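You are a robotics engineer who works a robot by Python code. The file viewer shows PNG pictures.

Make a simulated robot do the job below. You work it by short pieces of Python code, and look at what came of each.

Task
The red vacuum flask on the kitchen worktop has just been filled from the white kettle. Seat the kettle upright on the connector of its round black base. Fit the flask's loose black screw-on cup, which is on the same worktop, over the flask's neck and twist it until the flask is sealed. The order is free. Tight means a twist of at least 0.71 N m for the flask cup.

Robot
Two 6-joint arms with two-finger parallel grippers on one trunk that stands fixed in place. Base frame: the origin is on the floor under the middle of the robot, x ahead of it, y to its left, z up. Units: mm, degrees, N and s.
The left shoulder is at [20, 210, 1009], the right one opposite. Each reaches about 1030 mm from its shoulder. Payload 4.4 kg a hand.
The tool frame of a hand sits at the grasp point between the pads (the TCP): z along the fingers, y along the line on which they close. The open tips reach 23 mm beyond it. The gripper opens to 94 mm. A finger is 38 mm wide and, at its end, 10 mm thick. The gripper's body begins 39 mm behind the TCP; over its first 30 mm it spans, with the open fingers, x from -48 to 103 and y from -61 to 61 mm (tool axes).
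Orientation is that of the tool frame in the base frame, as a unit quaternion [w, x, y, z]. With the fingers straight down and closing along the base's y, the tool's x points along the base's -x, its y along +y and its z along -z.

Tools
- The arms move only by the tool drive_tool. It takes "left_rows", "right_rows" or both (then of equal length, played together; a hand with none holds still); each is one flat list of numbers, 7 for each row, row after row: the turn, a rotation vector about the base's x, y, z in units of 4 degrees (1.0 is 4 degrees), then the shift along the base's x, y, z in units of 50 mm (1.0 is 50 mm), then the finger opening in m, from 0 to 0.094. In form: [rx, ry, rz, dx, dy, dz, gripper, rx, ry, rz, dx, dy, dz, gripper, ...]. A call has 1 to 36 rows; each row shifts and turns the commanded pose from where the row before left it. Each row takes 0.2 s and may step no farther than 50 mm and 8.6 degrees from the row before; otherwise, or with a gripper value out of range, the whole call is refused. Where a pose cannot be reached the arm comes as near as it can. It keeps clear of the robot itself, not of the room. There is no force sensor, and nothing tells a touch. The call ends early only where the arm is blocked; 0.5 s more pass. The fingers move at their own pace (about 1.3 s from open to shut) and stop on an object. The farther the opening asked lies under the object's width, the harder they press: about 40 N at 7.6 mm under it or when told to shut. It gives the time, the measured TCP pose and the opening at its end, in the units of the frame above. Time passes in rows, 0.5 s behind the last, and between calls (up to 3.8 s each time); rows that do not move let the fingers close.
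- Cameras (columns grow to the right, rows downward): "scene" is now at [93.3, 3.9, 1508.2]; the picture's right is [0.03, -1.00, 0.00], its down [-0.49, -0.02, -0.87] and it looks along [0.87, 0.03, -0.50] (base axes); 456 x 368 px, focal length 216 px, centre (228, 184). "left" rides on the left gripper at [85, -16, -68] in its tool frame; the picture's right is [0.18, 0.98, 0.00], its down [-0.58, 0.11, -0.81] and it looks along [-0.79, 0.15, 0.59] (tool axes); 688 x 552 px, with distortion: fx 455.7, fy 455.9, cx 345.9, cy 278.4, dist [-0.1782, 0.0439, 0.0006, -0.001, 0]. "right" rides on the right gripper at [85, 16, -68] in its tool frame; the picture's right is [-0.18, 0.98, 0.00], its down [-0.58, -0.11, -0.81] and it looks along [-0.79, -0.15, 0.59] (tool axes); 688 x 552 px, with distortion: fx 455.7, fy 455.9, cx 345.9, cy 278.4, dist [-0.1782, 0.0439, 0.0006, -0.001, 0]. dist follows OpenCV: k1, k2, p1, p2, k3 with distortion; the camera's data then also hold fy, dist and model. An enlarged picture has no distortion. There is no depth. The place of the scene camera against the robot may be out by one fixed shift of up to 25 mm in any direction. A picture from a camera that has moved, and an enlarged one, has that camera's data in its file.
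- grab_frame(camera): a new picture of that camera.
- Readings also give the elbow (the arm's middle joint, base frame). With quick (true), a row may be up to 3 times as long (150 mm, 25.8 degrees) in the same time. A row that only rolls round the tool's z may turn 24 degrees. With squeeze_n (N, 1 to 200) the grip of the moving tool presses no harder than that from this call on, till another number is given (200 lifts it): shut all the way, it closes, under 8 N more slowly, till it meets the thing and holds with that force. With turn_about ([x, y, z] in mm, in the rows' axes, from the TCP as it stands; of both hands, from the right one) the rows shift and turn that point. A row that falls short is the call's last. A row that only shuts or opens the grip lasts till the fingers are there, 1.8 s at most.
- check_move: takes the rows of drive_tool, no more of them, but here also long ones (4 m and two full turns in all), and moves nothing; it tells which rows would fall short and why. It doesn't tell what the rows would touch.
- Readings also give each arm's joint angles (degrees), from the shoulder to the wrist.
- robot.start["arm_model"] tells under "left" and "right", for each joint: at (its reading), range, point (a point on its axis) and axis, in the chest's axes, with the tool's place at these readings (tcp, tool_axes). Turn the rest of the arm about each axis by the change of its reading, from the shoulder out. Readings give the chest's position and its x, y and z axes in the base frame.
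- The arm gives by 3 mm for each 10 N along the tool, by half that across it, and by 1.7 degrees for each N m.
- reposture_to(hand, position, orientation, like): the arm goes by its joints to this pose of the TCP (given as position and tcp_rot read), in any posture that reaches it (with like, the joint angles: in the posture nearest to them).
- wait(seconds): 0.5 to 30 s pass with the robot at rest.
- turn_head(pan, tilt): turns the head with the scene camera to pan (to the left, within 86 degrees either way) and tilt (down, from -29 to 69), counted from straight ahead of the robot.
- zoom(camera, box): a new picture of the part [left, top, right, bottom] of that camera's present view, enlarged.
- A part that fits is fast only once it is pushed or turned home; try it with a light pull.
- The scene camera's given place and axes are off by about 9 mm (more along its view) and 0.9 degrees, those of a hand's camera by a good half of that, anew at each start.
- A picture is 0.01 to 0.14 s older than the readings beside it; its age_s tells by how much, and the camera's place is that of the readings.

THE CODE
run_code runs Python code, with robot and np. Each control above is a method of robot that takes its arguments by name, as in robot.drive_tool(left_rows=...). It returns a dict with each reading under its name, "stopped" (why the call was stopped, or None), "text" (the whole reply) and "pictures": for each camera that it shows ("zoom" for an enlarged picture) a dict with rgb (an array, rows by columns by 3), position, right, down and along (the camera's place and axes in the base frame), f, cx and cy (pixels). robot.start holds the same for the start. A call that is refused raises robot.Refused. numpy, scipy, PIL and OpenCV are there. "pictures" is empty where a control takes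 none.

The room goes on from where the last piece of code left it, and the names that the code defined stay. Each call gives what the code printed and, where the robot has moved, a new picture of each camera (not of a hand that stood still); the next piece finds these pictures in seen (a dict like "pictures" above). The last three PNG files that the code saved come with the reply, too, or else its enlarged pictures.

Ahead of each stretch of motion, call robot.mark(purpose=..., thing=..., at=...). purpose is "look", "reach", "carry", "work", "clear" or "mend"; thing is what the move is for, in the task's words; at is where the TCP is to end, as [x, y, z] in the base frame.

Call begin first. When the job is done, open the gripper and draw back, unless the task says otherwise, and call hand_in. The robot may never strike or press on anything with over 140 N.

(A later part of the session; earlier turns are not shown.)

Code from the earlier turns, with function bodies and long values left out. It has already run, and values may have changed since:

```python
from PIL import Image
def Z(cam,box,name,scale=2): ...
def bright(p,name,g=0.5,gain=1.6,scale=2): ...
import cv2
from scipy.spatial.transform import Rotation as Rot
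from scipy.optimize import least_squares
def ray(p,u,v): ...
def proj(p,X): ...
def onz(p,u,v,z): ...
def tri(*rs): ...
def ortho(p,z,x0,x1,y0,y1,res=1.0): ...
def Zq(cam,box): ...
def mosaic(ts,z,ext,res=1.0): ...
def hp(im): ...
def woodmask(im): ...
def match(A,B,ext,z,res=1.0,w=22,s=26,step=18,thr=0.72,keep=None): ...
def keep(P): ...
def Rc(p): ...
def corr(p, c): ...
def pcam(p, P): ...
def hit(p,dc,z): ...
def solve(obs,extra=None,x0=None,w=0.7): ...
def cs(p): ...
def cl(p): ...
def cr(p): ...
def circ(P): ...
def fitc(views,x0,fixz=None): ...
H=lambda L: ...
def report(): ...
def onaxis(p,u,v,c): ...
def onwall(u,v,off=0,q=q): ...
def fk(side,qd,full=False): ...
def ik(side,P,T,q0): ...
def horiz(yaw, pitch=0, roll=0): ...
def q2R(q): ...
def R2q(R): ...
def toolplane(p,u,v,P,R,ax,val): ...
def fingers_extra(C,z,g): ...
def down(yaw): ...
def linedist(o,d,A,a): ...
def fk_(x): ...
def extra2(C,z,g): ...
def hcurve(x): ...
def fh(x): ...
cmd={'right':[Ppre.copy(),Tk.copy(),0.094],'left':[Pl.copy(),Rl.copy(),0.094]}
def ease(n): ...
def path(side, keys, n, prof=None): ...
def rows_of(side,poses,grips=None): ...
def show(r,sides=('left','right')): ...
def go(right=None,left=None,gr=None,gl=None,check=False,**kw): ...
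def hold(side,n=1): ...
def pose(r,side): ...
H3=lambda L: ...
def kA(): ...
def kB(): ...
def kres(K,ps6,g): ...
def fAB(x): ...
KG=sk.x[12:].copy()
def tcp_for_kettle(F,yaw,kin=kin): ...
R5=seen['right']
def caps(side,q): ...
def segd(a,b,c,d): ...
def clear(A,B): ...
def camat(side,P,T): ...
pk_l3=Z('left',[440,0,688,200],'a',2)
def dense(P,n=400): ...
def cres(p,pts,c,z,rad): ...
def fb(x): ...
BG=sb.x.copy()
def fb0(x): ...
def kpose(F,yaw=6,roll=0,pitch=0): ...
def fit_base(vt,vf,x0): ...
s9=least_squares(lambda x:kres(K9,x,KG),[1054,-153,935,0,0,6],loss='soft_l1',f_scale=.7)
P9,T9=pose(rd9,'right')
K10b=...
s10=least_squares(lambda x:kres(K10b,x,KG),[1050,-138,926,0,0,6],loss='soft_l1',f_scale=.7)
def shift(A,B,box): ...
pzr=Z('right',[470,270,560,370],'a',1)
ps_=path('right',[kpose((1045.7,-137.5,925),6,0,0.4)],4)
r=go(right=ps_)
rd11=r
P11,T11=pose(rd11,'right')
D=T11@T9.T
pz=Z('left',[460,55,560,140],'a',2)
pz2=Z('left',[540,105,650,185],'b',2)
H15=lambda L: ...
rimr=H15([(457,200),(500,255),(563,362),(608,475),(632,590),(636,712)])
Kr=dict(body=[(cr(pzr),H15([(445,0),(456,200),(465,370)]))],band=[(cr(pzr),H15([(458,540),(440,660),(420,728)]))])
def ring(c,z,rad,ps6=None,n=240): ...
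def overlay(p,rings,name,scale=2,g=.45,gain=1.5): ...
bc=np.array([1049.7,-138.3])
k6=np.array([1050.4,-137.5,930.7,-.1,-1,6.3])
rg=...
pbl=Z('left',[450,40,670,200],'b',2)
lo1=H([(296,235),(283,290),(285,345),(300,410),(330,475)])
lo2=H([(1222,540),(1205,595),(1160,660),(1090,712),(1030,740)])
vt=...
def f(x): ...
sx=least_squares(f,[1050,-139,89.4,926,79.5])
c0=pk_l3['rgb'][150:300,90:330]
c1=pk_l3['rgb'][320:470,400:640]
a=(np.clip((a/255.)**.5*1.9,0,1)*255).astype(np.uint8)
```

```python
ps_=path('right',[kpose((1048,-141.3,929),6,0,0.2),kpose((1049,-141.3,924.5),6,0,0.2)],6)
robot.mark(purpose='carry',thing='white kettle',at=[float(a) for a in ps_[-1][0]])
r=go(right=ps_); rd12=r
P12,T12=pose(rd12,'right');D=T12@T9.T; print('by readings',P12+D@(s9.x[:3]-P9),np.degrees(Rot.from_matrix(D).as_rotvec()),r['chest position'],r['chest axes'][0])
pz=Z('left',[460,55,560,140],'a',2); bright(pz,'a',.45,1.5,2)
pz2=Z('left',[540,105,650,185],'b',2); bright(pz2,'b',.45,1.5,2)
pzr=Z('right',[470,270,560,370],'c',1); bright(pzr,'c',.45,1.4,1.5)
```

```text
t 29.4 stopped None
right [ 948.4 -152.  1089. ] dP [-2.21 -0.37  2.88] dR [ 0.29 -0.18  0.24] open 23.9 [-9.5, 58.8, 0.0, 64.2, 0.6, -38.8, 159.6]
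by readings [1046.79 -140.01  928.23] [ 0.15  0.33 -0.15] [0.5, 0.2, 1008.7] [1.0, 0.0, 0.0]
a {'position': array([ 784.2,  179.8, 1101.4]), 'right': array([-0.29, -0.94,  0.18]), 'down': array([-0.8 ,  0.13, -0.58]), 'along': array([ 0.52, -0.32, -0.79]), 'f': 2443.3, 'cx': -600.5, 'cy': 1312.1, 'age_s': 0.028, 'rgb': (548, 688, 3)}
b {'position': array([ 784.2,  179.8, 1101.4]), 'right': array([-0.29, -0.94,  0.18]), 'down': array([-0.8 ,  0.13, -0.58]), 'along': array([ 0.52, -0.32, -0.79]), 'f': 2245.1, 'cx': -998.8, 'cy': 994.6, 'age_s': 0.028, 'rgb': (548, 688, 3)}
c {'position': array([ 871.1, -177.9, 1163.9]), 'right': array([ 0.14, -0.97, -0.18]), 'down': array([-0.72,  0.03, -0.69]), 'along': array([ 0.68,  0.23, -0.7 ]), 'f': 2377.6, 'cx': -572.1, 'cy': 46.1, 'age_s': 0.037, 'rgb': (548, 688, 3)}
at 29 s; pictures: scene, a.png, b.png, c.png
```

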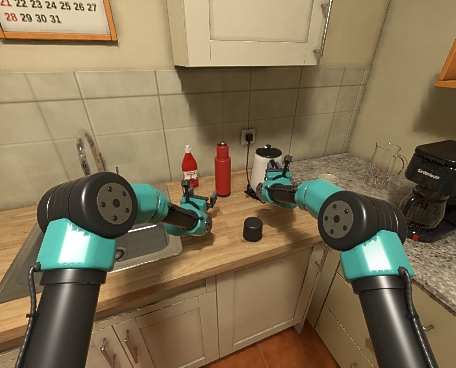

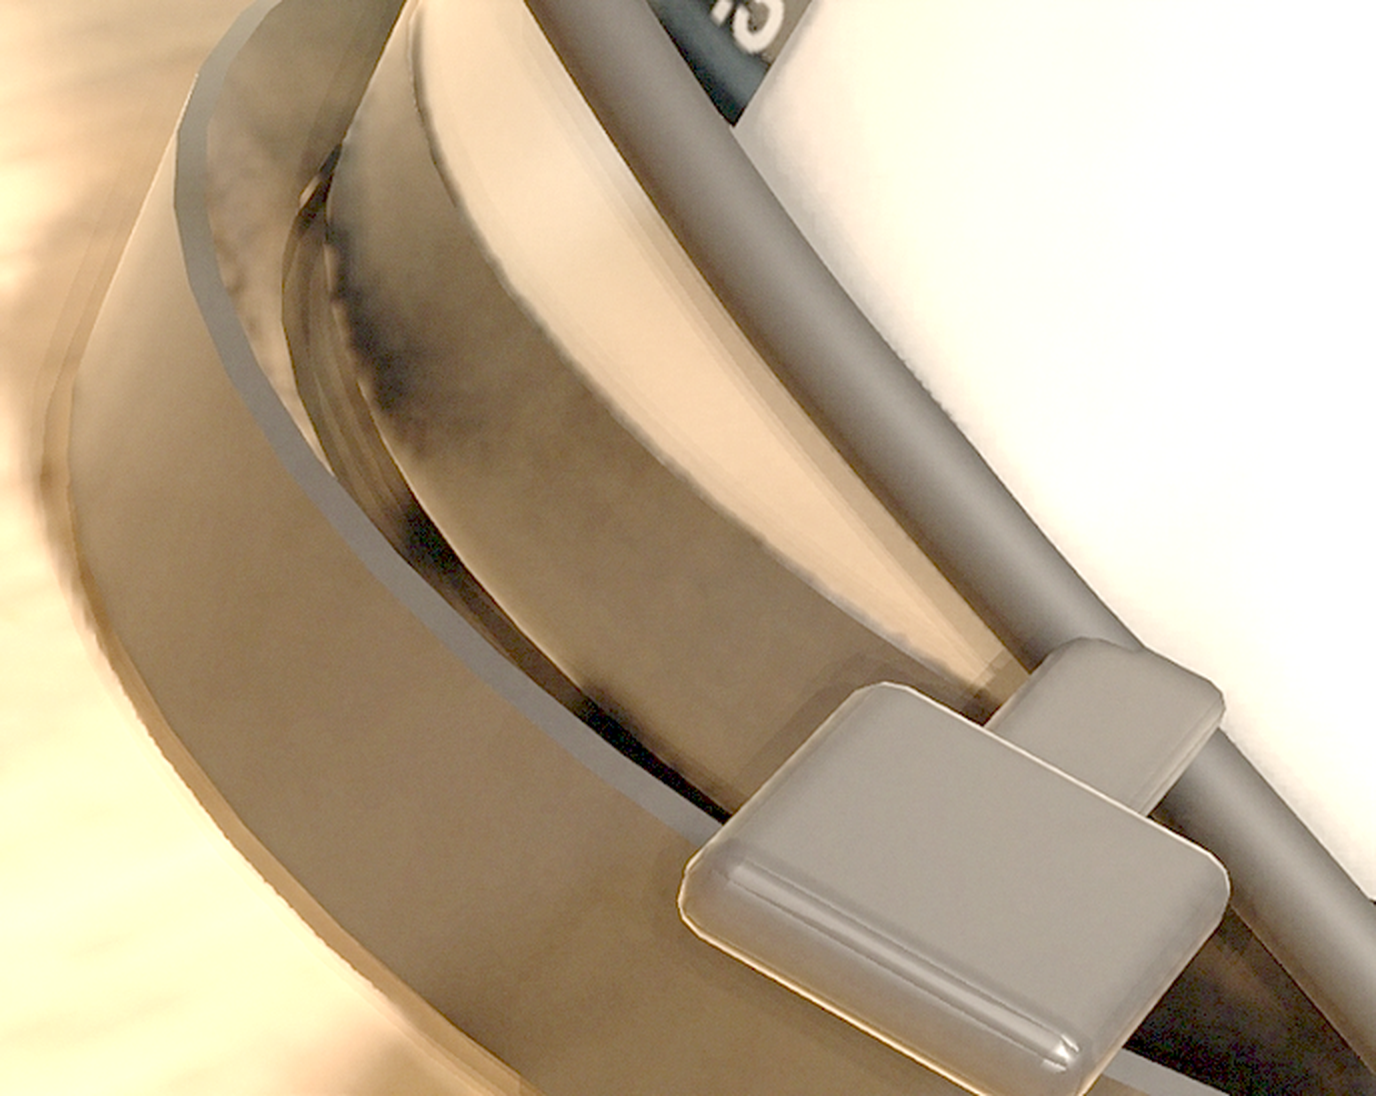

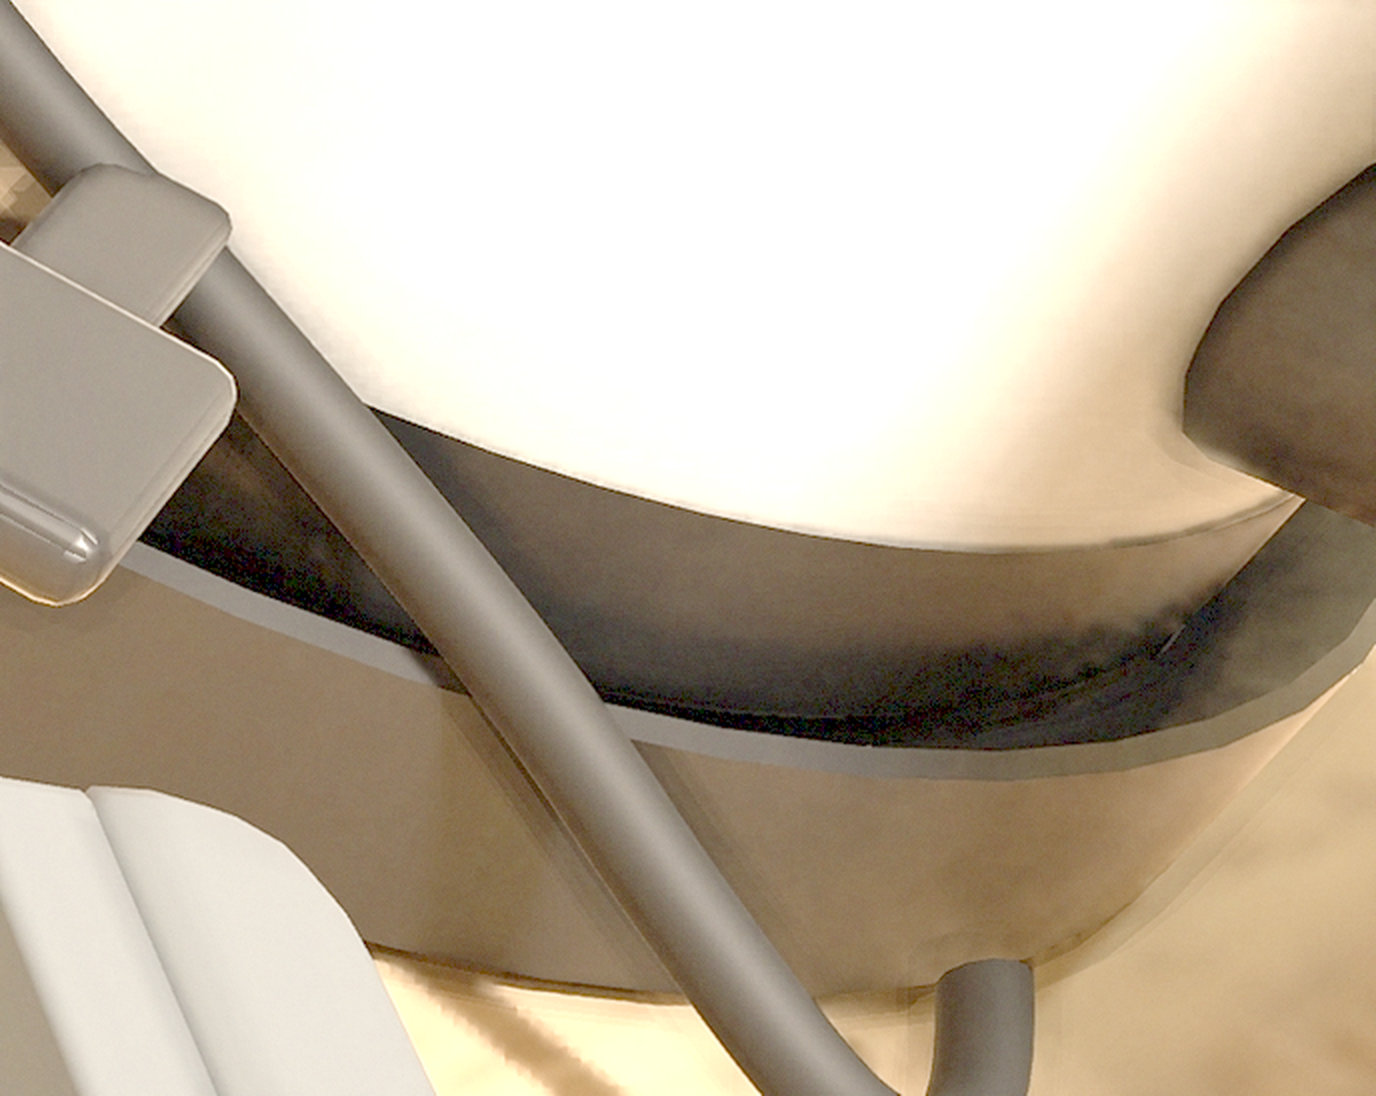

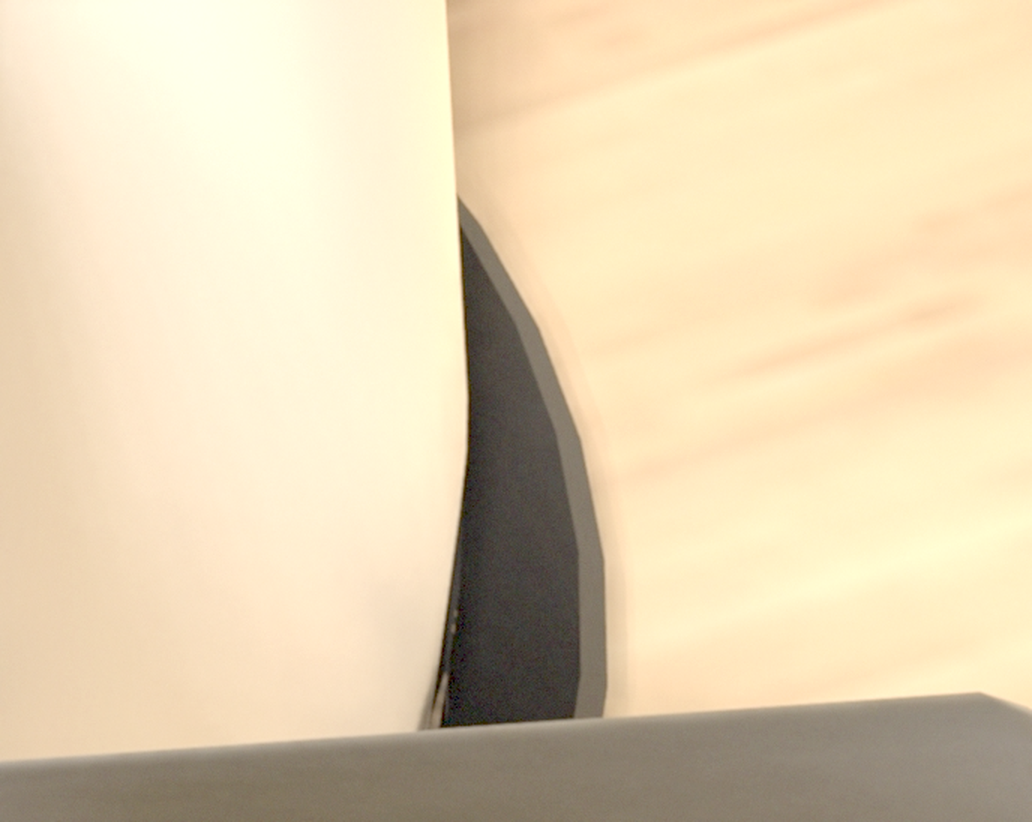

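```python
R12=robot.grab_frame(camera='right')['pictures']['right']
print(shift(R5,R12,(250,70,370,135)))
K12=dict(body=[(cr(pzr),H15([(447,0),(457,200),(466,370)]))],
  band=[(cl(pz),H([(412,40),(440,160),(515,290),(620,415),(740,525),(860,615),(975,695)])),(cl(pz2),H([(372,406),(520,460),(670,502),(820,536),(980,552),(1130,543),(1270,510)])),(cr(pzr),H15([(458,540),(440,660),(420,728)]))],
  foot=[(cl(pz),H([(327,260),(358,380),(405,480),(480,595),(580,700),(725,815)])),(cl(pz2),H([(610,688),(760,713),(900,715),(1040,692),(1140,650)]))])
def joint(Kd,vt,rimr,k0,tilt,w=1.0):
    def f(x):
        r=list(kres(Kd,x[:6],KG))
        for p,pts in vt: r+=cres(p,pts,x[6:8],BG[3],x[8])
        r+=cres(cr(pzr),rimr,x[6:8],BG[3],x[8])
        r+=[(x[3]-tilt[0])*w,(x[4]-tilt[1])*w,x[5]-6.5]
        return r
    s=least_squares(f,np.r_[k0,1050.6,-140.2,90.7]); print('kettle',s.x[:6],'base',s.x[6:],'offset',s.x[:2]-s.x[6:8],np.abs(s.fun).mean()); return s
rimr2=H15([(458,195),(485,232),(538,326),(581,440),(604,558),(605,712)])
for w in (.01,5): joint(K12,vt,rimr2,[1048,-140,928,0,0,6],(0.15,0.1),w)
```

```text
(0.44, 0.24, 0.99)
kettle [1050.25 -140.84  928.82    0.7    -0.01    6.5 ] base [1050.75 -140.08   90.69] offset [-0.5  -0.76] 0.26737305578696285
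kettle [1049.81 -141.    929.33    0.19    0.07    6.5 ] base [1050.75 -140.08   90.69] offset [-0.94 -0.92] 0.28321847672115413
at 29 s; pictures: none, as the robot has not moved
```

```python
ps_=path('right',[kpose((1049.3,-139.3,923.5),9.5,0,0.1)],5)
robot.mark(purpose='work',thing='white kettle',at=[float(a) for a in ps_[-1][0]])
r=go(right=ps_); rd13=r
P13,T13=pose(rd13,'right');D=T13@T9.T; print('by readings',P13+D@(s9.x[:3]-P9),np.degrees(Rot.from_matrix(D).as_rotvec()),r['chest position'],r['chest axes'][0])
pz=Z('left',[460,55,560,140],'a',2); bright(pz,'a',.45,1.5,2)
pz2=Z('left',[540,105,650,185],'b',2); bright(pz2,'b',.45,1.5,2)
pzr=Z('right',[470,270,560,370],'c',1); bright(pzr,'c',.45,1.4,1.5)
```

```text
t 30.7 stopped None
right [ 949.7 -156.1 1089.8] dP [-1.75 -0.43  4.86] dR [ 0.46 -0.48  0.25] open 23.9 [-8.3, 58.8, 0.0, 64.9, -6.4, -38.8, 165.8]
by readings [1048.33 -137.59  929.79] [ 0.32 -0.08  3.36] [0.4, 0.2, 1008.7] [1.0, 0.0, 0.0001]
a {'position': array([ 784.1,  179.8, 1101.5]), 'right': array([-0.29, -0.94,  0.18]), 'down': array([-0.8 ,  0.13, -0.58]), 'along': array([ 0.52, -0.32, -0.79]), 'f': 2443.3, 'cx': -600.5, 'cy': 1312.1, 'age_s': 0.029, 'rgb': (548, 688, 3)}
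b {'position': array([ 784.1,  179.8, 1101.5]), 'right': array([-0.29, -0.94,  0.18]), 'down': array([-0.8 ,  0.13, -0.58]), 'along': array([ 0.52, -0.32, -0.79]), 'f': 2245.1, 'cx': -998.8, 'cy': 994.6, 'age_s': 0.029, 'rgb': (548, 688, 3)}
c {'position': array([ 874.1, -187.7, 1163.7]), 'right': array([ 0.2 , -0.96, -0.19]), 'down': array([-0.72, -0.01, -0.7 ]), 'along': array([ 0.67,  0.27, -0.69]), 'f': 2377.6, 'cx': -572.1, 'cy': 46.1, 'age_s': 0.037, 'rgb': (548, 688, 3)}
at 31 s; pictures: scene, right, a.png, b.png, c.png
```

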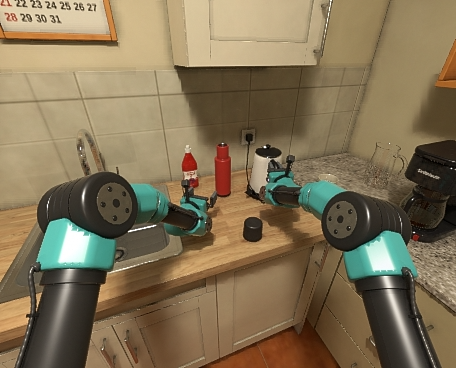

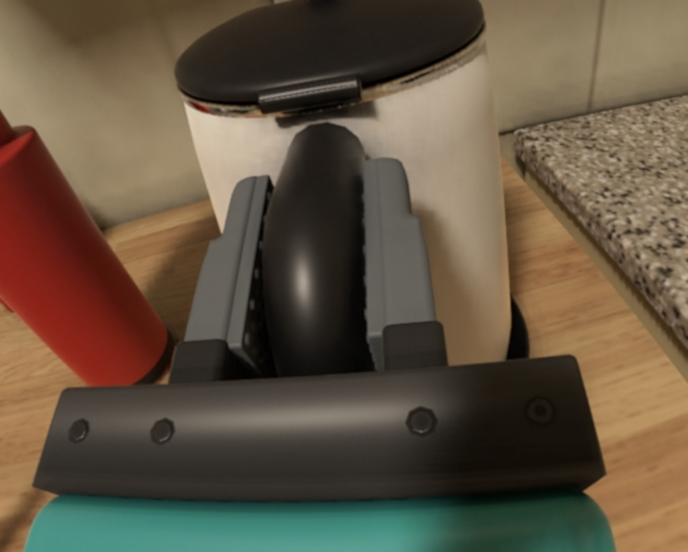

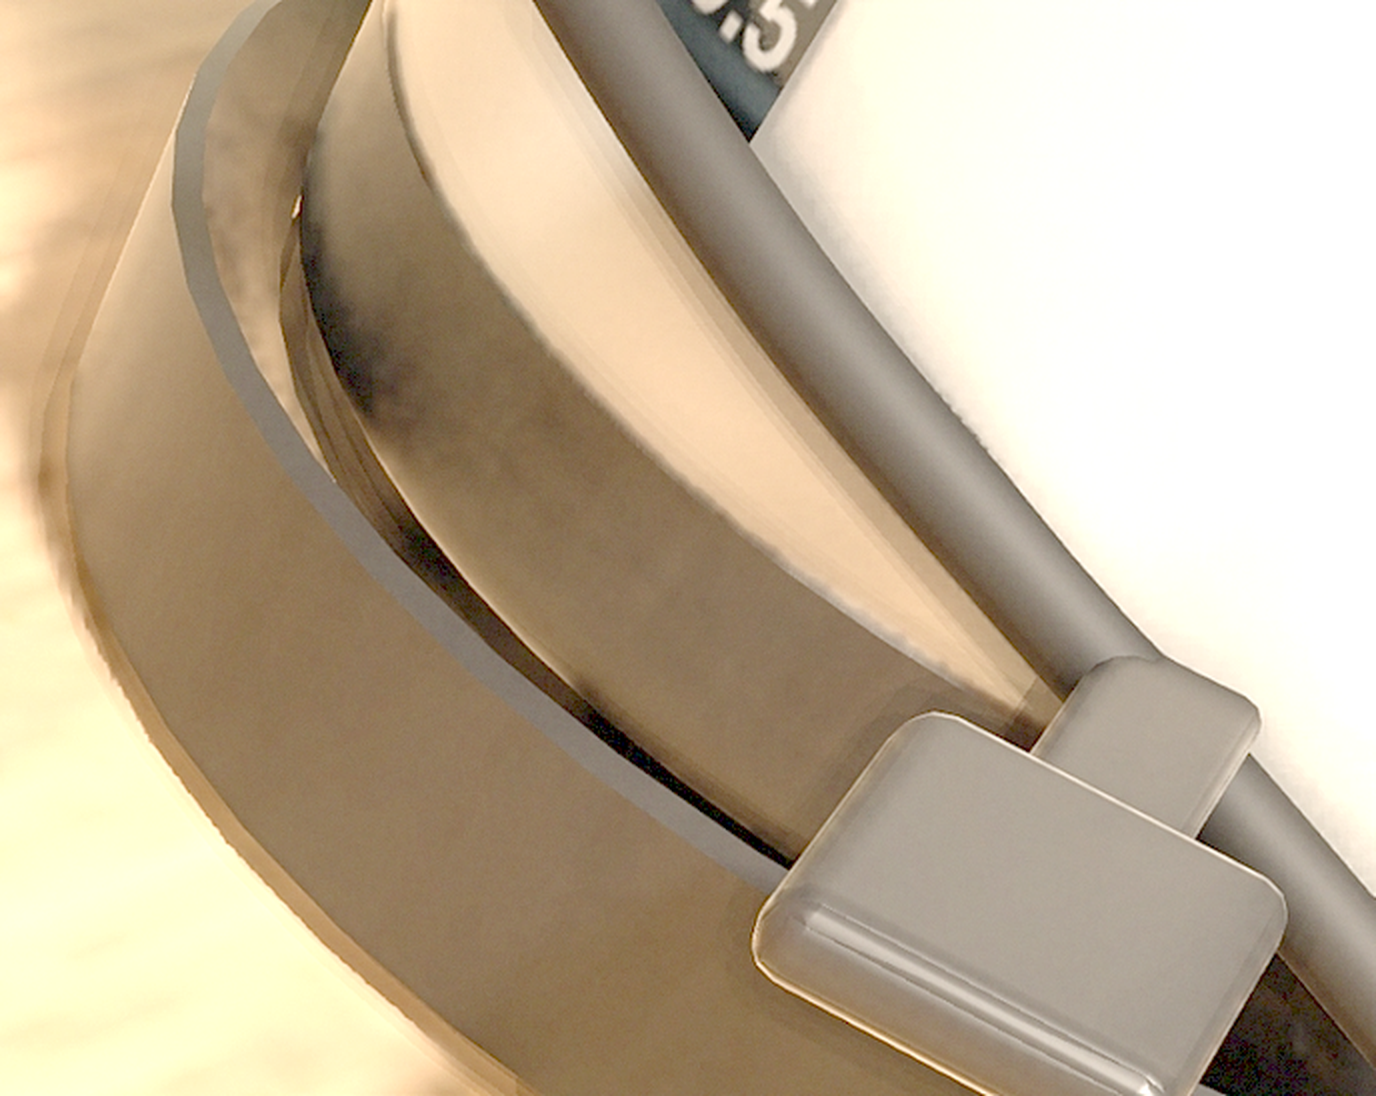

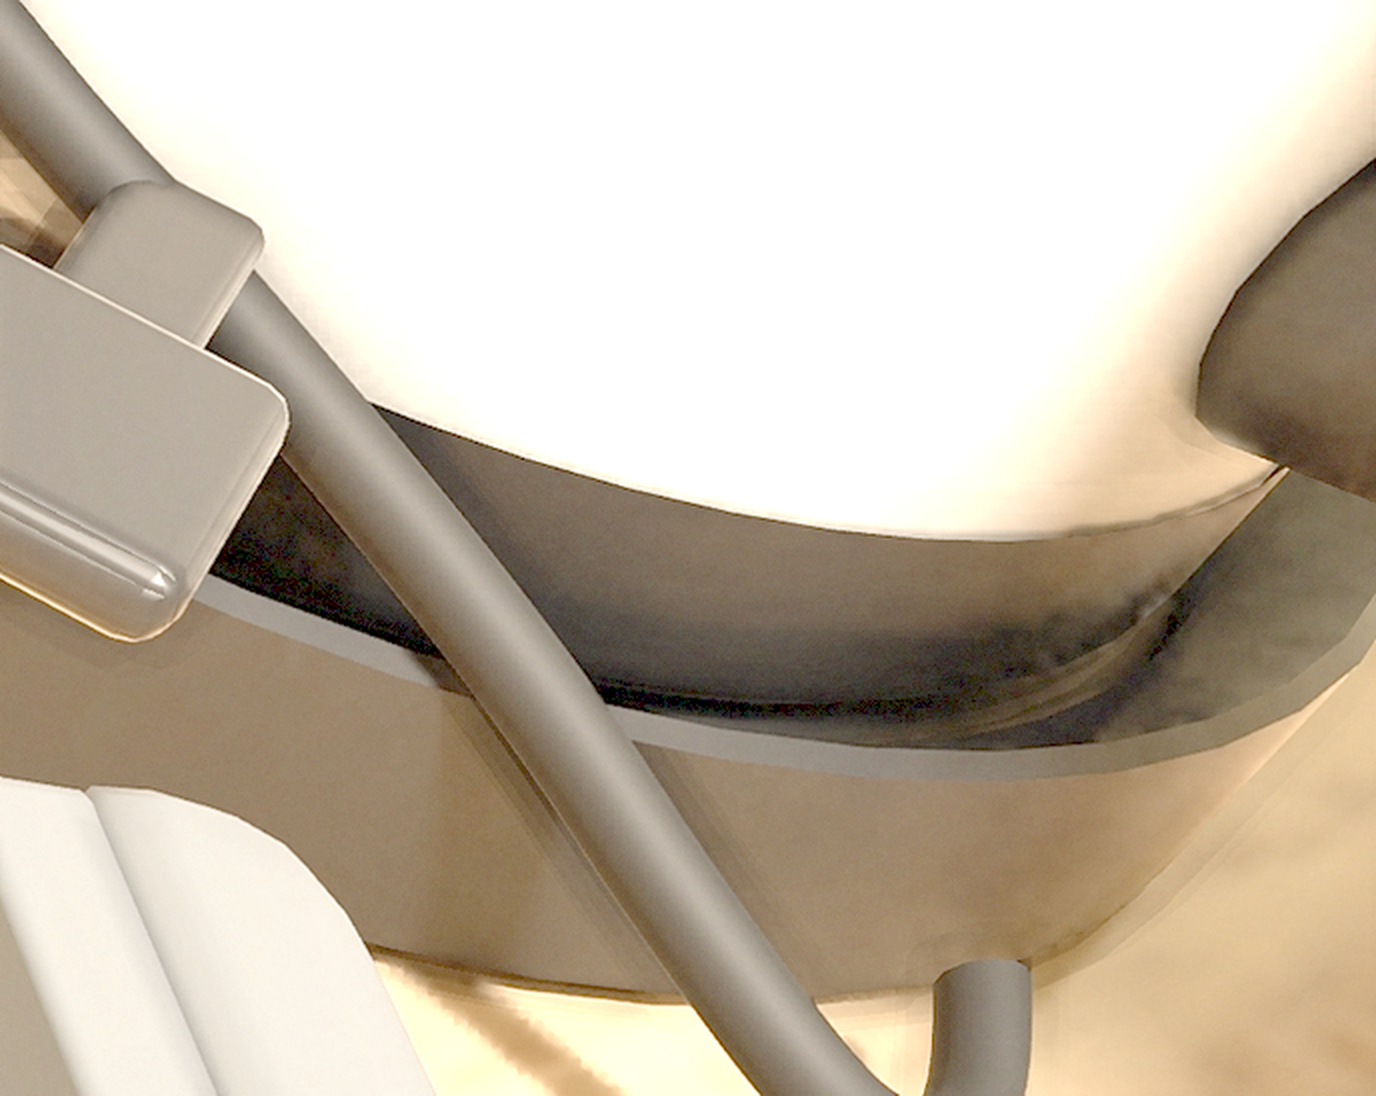

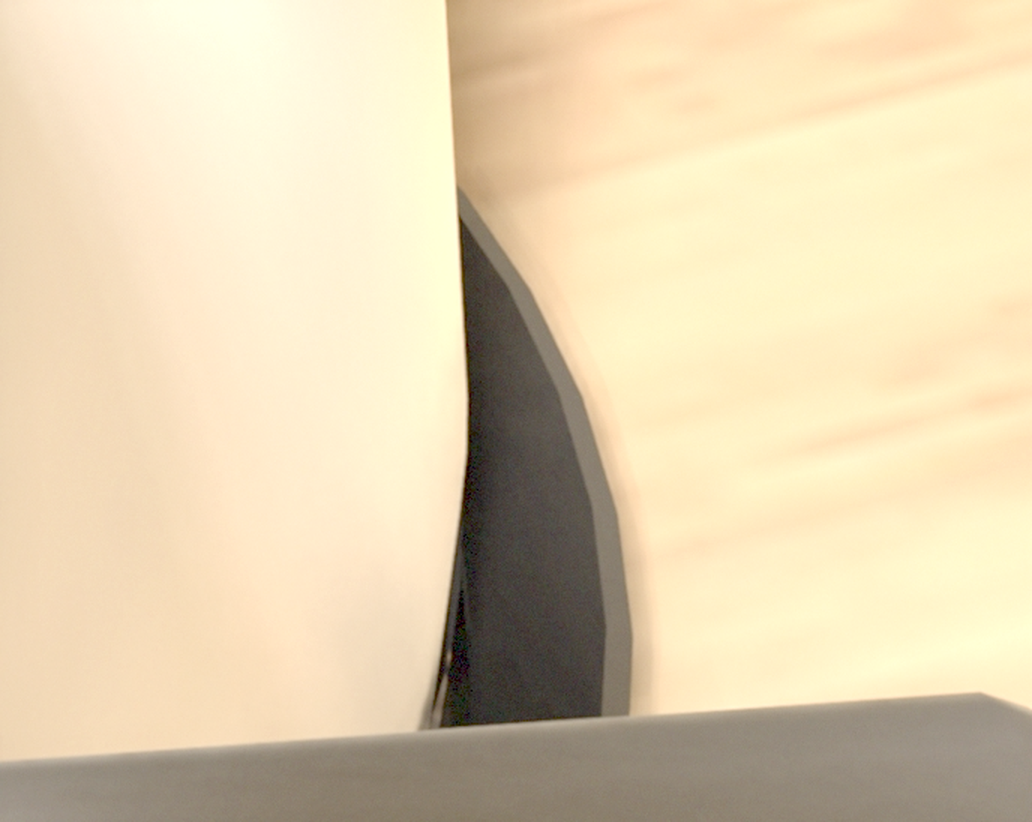

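```python
def edgefit(p,X,w=7,sign=None):
    # move projected curve points along their normals to the strongest edge
    g=cv2.GaussianBlur(np.log(cv2.cvtColor(p['rgb'],cv2.COLOR_RGB2GRAY).astype(np.float32)+6),(0,0),0.8)
    uv=proj(p,X); t=np.gradient(uv,axis=0); t/=np.linalg.norm(t,axis=1)[:,None]; n=np.stack([-t[:,1],t[:,0]],1); out=[]
    s_=np.arange(-w,w+.01,.25)
    for q,nn,tt in zip(uv,n,t):
        if not(w+3<q[0]<g.shape[1]-w-3 and w+3<q[1]<g.shape[0]-w-3): continue
        pr=0
        for k in(-2,0,2):
            xy=(q+k*tt+s_[:,None]*nn).astype(np.float32); pr=pr+cv2.remap(g,xy[None,:,0],xy[None,:,1],cv2.INTER_LINEAR)[0]
        d=np.gradient(pr); d=abs(d) if sign is None else sign*d; i=d.argmax()
        if 0<i<len(s_)-1: out.append(tuple(q+s_[i]*nn))
    return out
def arc(a0,a1,z,rad,ps6,n=12):
    a=np.radians(np.linspace(a0,a1,n)); X=np.stack([rad*np.cos(a),rad*np.sin(a),np.full(n,z)],1)
    return X@Rot.from_rotvec(np.radians(ps6[3:])).as_matrix().T+ps6[:3]
k13=np.array([1051.3,-138.6,929.7,.3,-.2,0])
b1=edgefit(cl(pz),arc(50,112,KG[4],KG[5],k13),9); b2=edgefit(cl(pz2),arc(146,190,KG[4],KG[5],k13),9)
K13=dict(body=[(cr(pzr),H15([(446,0),(457,200),(466,370)]))],band=[(cl(pz),b1),(cl(pz2),b2),(cr(pzr),H15([(458,540),(440,660),(420,728)]))])
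vt13=[(cl(pz),H([(253,0),(188,95),(173,200),(198,310),(253,420),(328,520),(418,620),(518,711),(648,816)])),(cl(pz2),H([(250,619),(420,679),(640,743),(800,769),(950,779),(1100,768),(1250,735),(1370,658)]))]
rimr3=H15([(458,186),(520,270),(582,398),(618,515),(632,635),(629,712)])
for w in (.01,5): s13=joint(K13,vt13,rimr3,[1050,-139,929,0,0,6],(0.3,-0.3),w)
print(np.round(np.array(b1)*2),np.round(np.array(b2)*2))
K10c=dict(band=K10b['band'])
s=least_squares(lambda x:np.r_[kres(K10c,x,KG),(x[3]+0.05)*5,(x[4]+.9)*5,x[5],(x[1]+137.8)],[1050,-138,930,0,0,0]); print('step10',s.x,abs(s.fun).mean())
K12c=dict(band=K12['band'][:2])
s=least_squares(lambda x:np.r_[kres(K12c,x,KG),(x[3]-0.15)*5,(x[4]-.1)*5,x[5],(x[1]+140.9)],[1050,-138,930,0,0,0]); print('step12',s.x,abs(s.fun).mean())
```

```text
kettle [1053.46 -139.27  930.67    0.21   -1.69    6.5 ] base [1050.77 -140.     90.61] offset [2.69 0.73] 0.14353661090020967
kettle [1051.22 -139.1   930.23    0.31   -0.34    6.5 ] base [1050.77 -140.     90.61] offset [0.45 0.9 ] 0.19425570048265162
[[394.  50.]
 [393.  96.]
 [409. 147.]
 [640. 450.]
 [719. 513.]
 [802. 583.]] [[ 436.  427.]
 [ 512.  452.]
 [ 587.  475.]
 [ 661.  494.]
 [ 732.  512.]
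 [ 802.  524.]
 [ 869.  533.]
 [ 933.  539.]
 [ 993.  541.]
 [1049.  537.]
 [1100.  524.]
 [1148.  518.]]
step10 [1051.59 -137.88  931.23   -0.05   -0.92    0.  ] 0.13415058877357164
step12 [1049.26 -140.92  929.97    0.17    0.06   -0.  ] 0.23302786923156565
at 31 s; pictures: none, as the robot has not moved
```

```python
P,T,_=cmd['right']
Pn=P+np.array([-1.5,0,4.5])
robot.mark(purpose='clear',thing='white kettle',at=[float(a) for a in Pn])
r=go(right=[(P+np.array([-.7,0,2.5]),T),(Pn,T),(Pn,T)],gr=[0,0.055,0.055]); rd14=r
pz=Z('left',[460,55,560,140],'a',2); bright(pz,'a',.45,1.5,2)
pz2=Z('left',[540,105,650,185],'b',2); bright(pz2,'b',.45,1.5,2)
pzr=Z('right',[470,270,560,370],'c',1); bright(pzr,'c',.45,1.4,1.5)
```

```text
t 32.1 stopped None
right [ 950.6 -157.1 1087.8] dP [ 0.65 -1.43 -1.64] dR [ 0.04 -0.19  0.14] open 55.1 [-8.4, 58.6, 0.0, 65.3, -6.0, -38.6, 165.1]
a {'position': array([ 784.1,  179.9, 1101.4]), 'right': array([-0.29, -0.94,  0.18]), 'down': array([-0.8 ,  0.13, -0.58]), 'along': array([ 0.52, -0.32, -0.79]), 'f': 2443.3, 'cx': -600.5, 'cy': 1312.1, 'age_s': 0.046, 'rgb': (548, 688, 3)}
b {'position': array([ 784.1,  179.9, 1101.4]), 'right': array([-0.29, -0.94,  0.18]), 'down': array([-0.8 ,  0.13, -0.58]), 'along': array([ 0.52, -0.32, -0.79]), 'f': 2245.1, 'cx': -998.8, 'cy': 994.6, 'age_s': 0.046, 'rgb': (548, 688, 3)}
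c {'position': array([ 874.5, -186.2, 1163.2]), 'right': array([ 0.2 , -0.96, -0.18]), 'down': array([-0.72, -0.01, -0.69]), 'along': array([ 0.67,  0.27, -0.7 ]), 'f': 2377.6, 'cx': -572.1, 'cy': 46.1, 'age_s': 0.055, 'rgb': (548, 688, 3)}
at 32 s; pictures: scene, right, a.png, b.png, c.png
```

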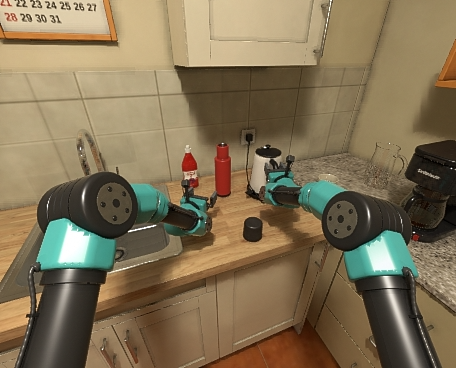

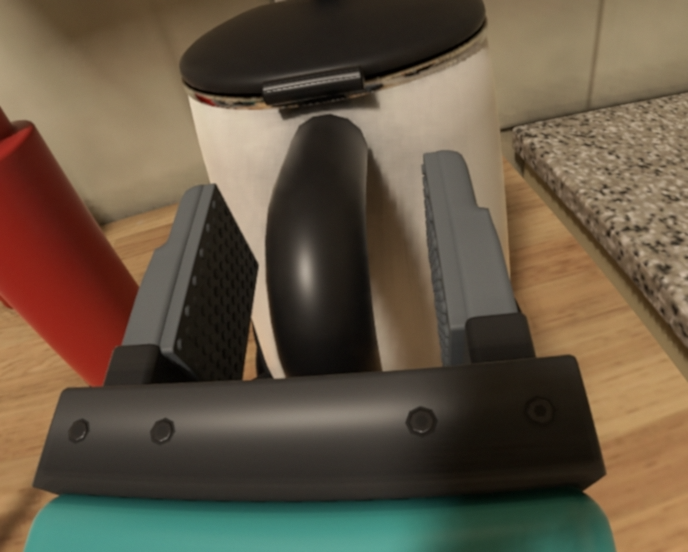

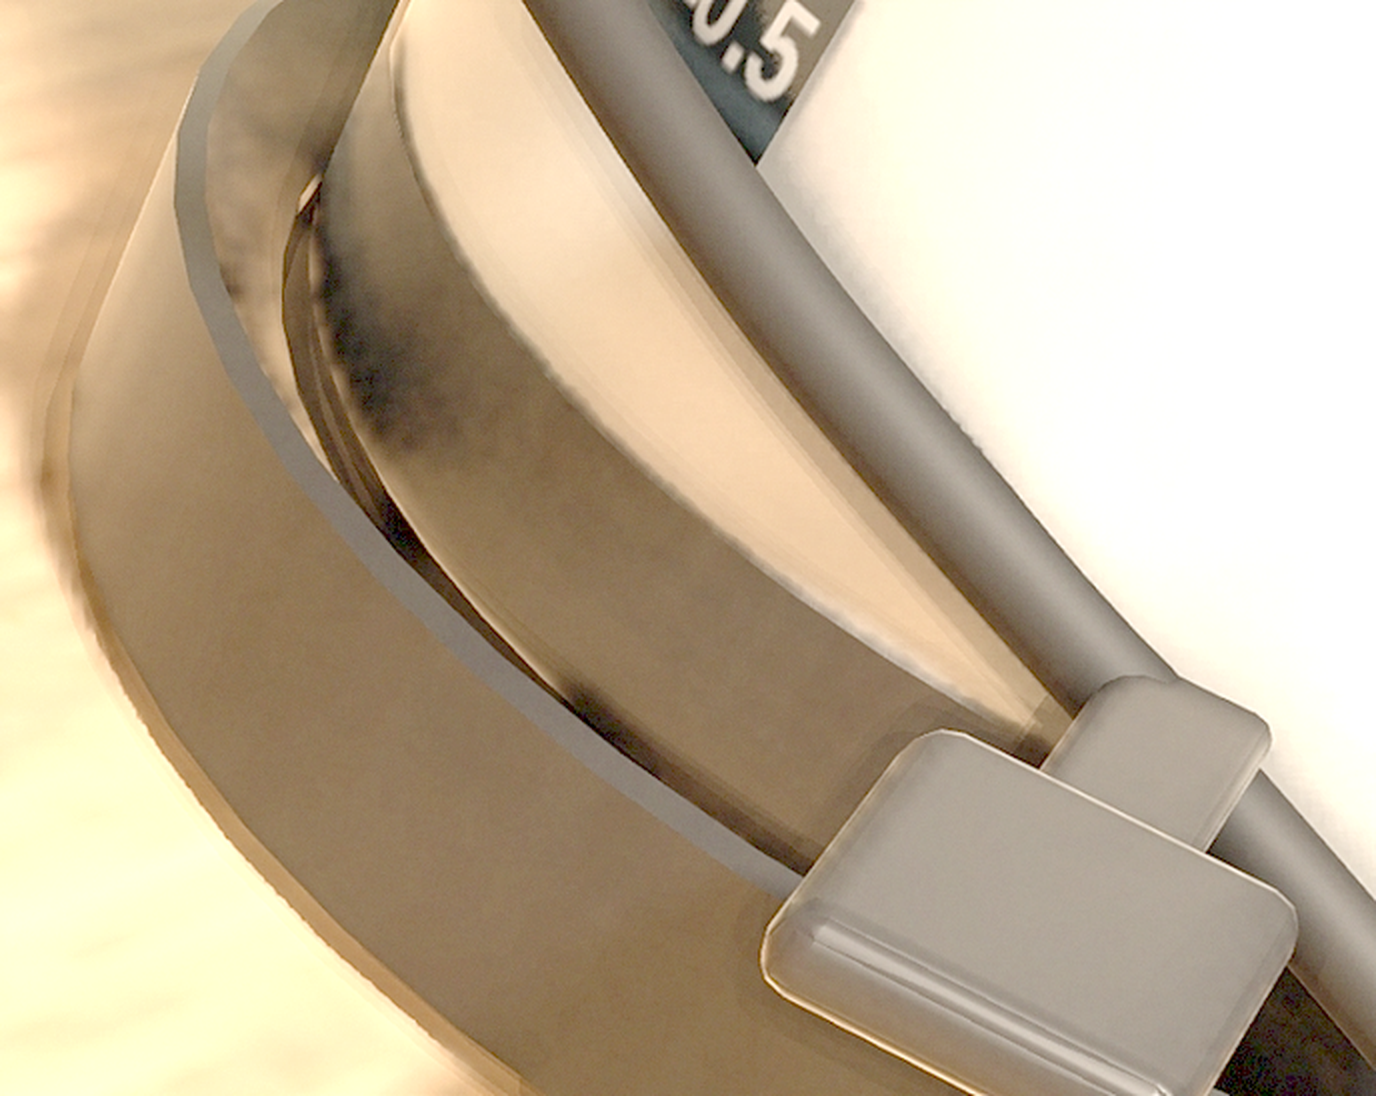

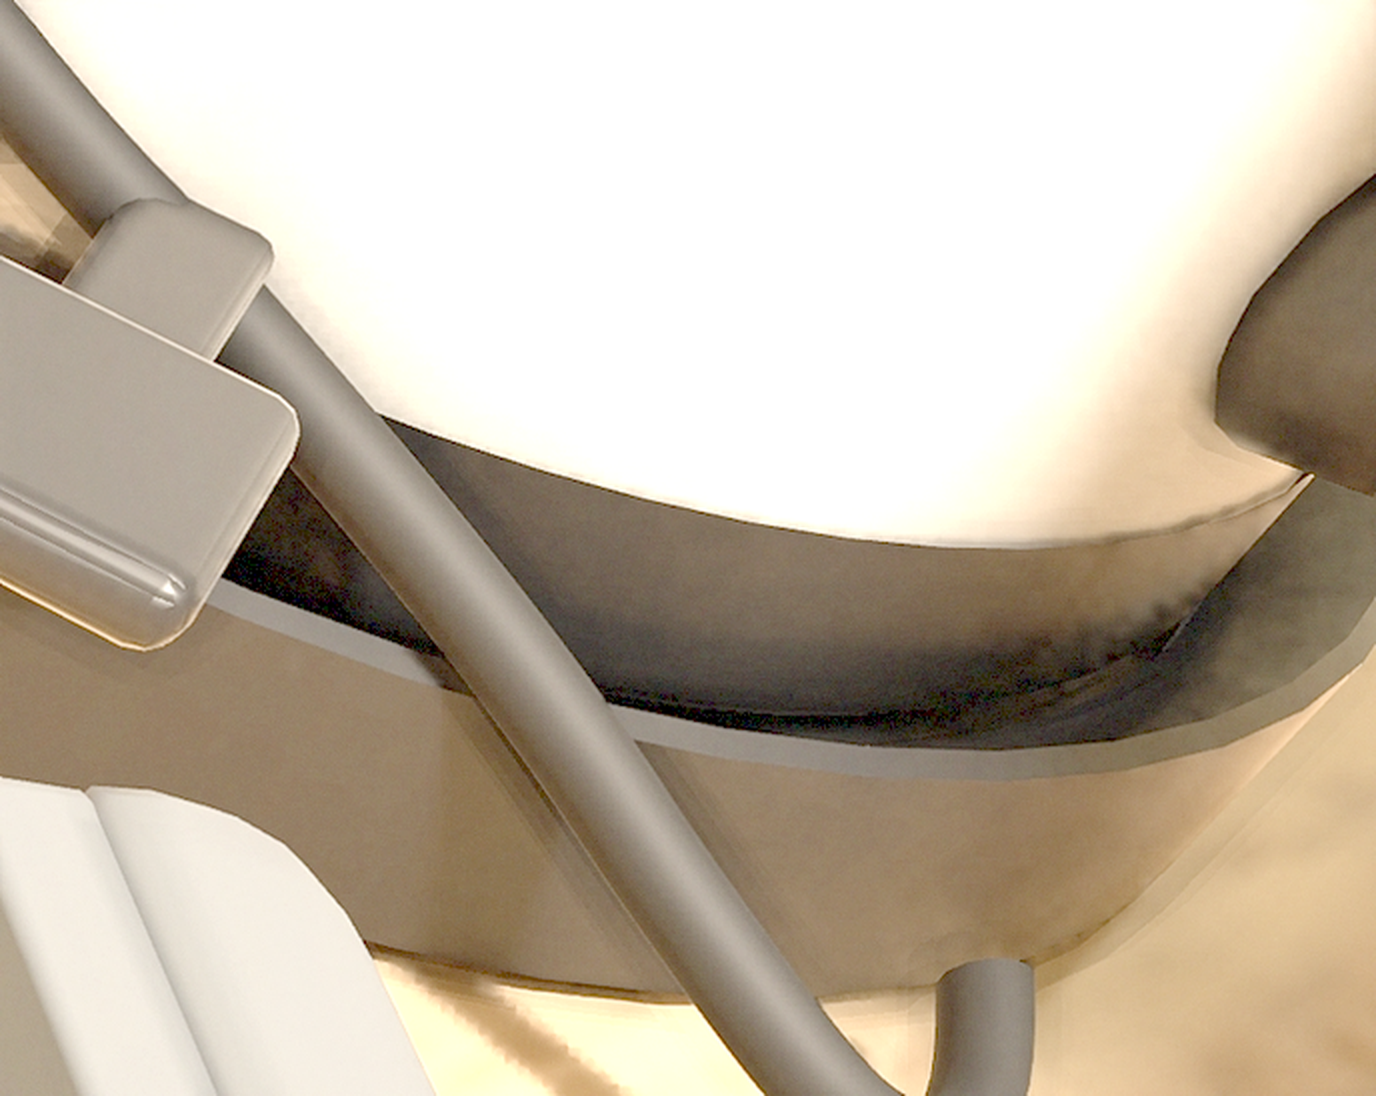

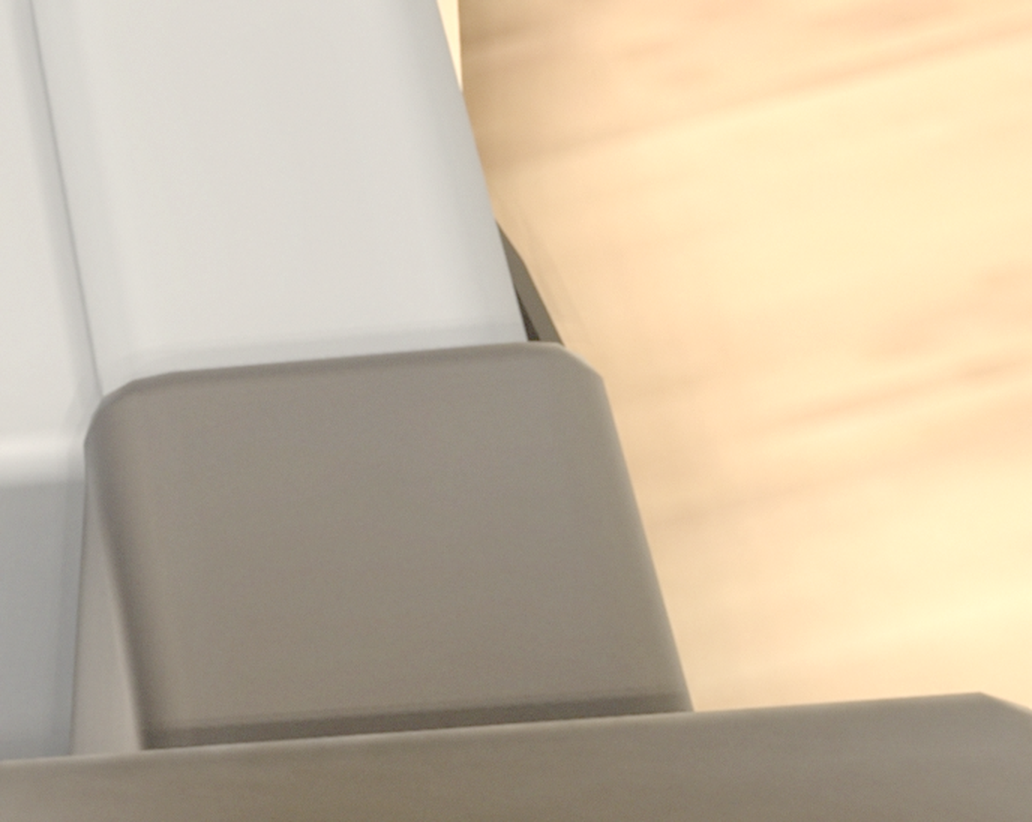

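```python
R14=seen['right']
pks=Z('scene',[232,135,300,205],'a',3)
pkl=Z('left',[450,0,688,190],'b',2)
pkr=Z('right',[160,0,530,300],'c',2)
```

```text
a {'position': array([  93.3,    3.9, 1508.1]), 'right': array([ 0.03, -1.  ,  0.  ]), 'down': array([-0.49, -0.02, -0.87]), 'along': array([ 0.87,  0.03, -0.5 ]), 'f': 1135.8, 'cx': 28.2, 'cy': 257.6, 'age_s': 0.029, 'rgb': (368, 456, 3)}
b {'position': array([ 784.1,  179.9, 1101.4]), 'right': array([-0.29, -0.94,  0.18]), 'down': array([-0.8 ,  0.13, -0.58]), 'along': array([ 0.52, -0.32, -0.79]), 'f': 1027.8, 'cx': -237.2, 'cy': 750.6, 'age_s': 0.046, 'rgb': (548, 688, 3)}
c {'position': array([ 874.5, -186.2, 1163.2]), 'right': array([ 0.2 , -0.96, -0.18]), 'down': array([-0.72, -0.01, -0.69]), 'along': array([ 0.67,  0.27, -0.7 ]), 'f': 752.3, 'cx': 344.7, 'cy': 511.1, 'age_s': 0.055, 'rgb': (548, 688, 3)}
at 32 s; pictures: a.png, b.png, c.png
```

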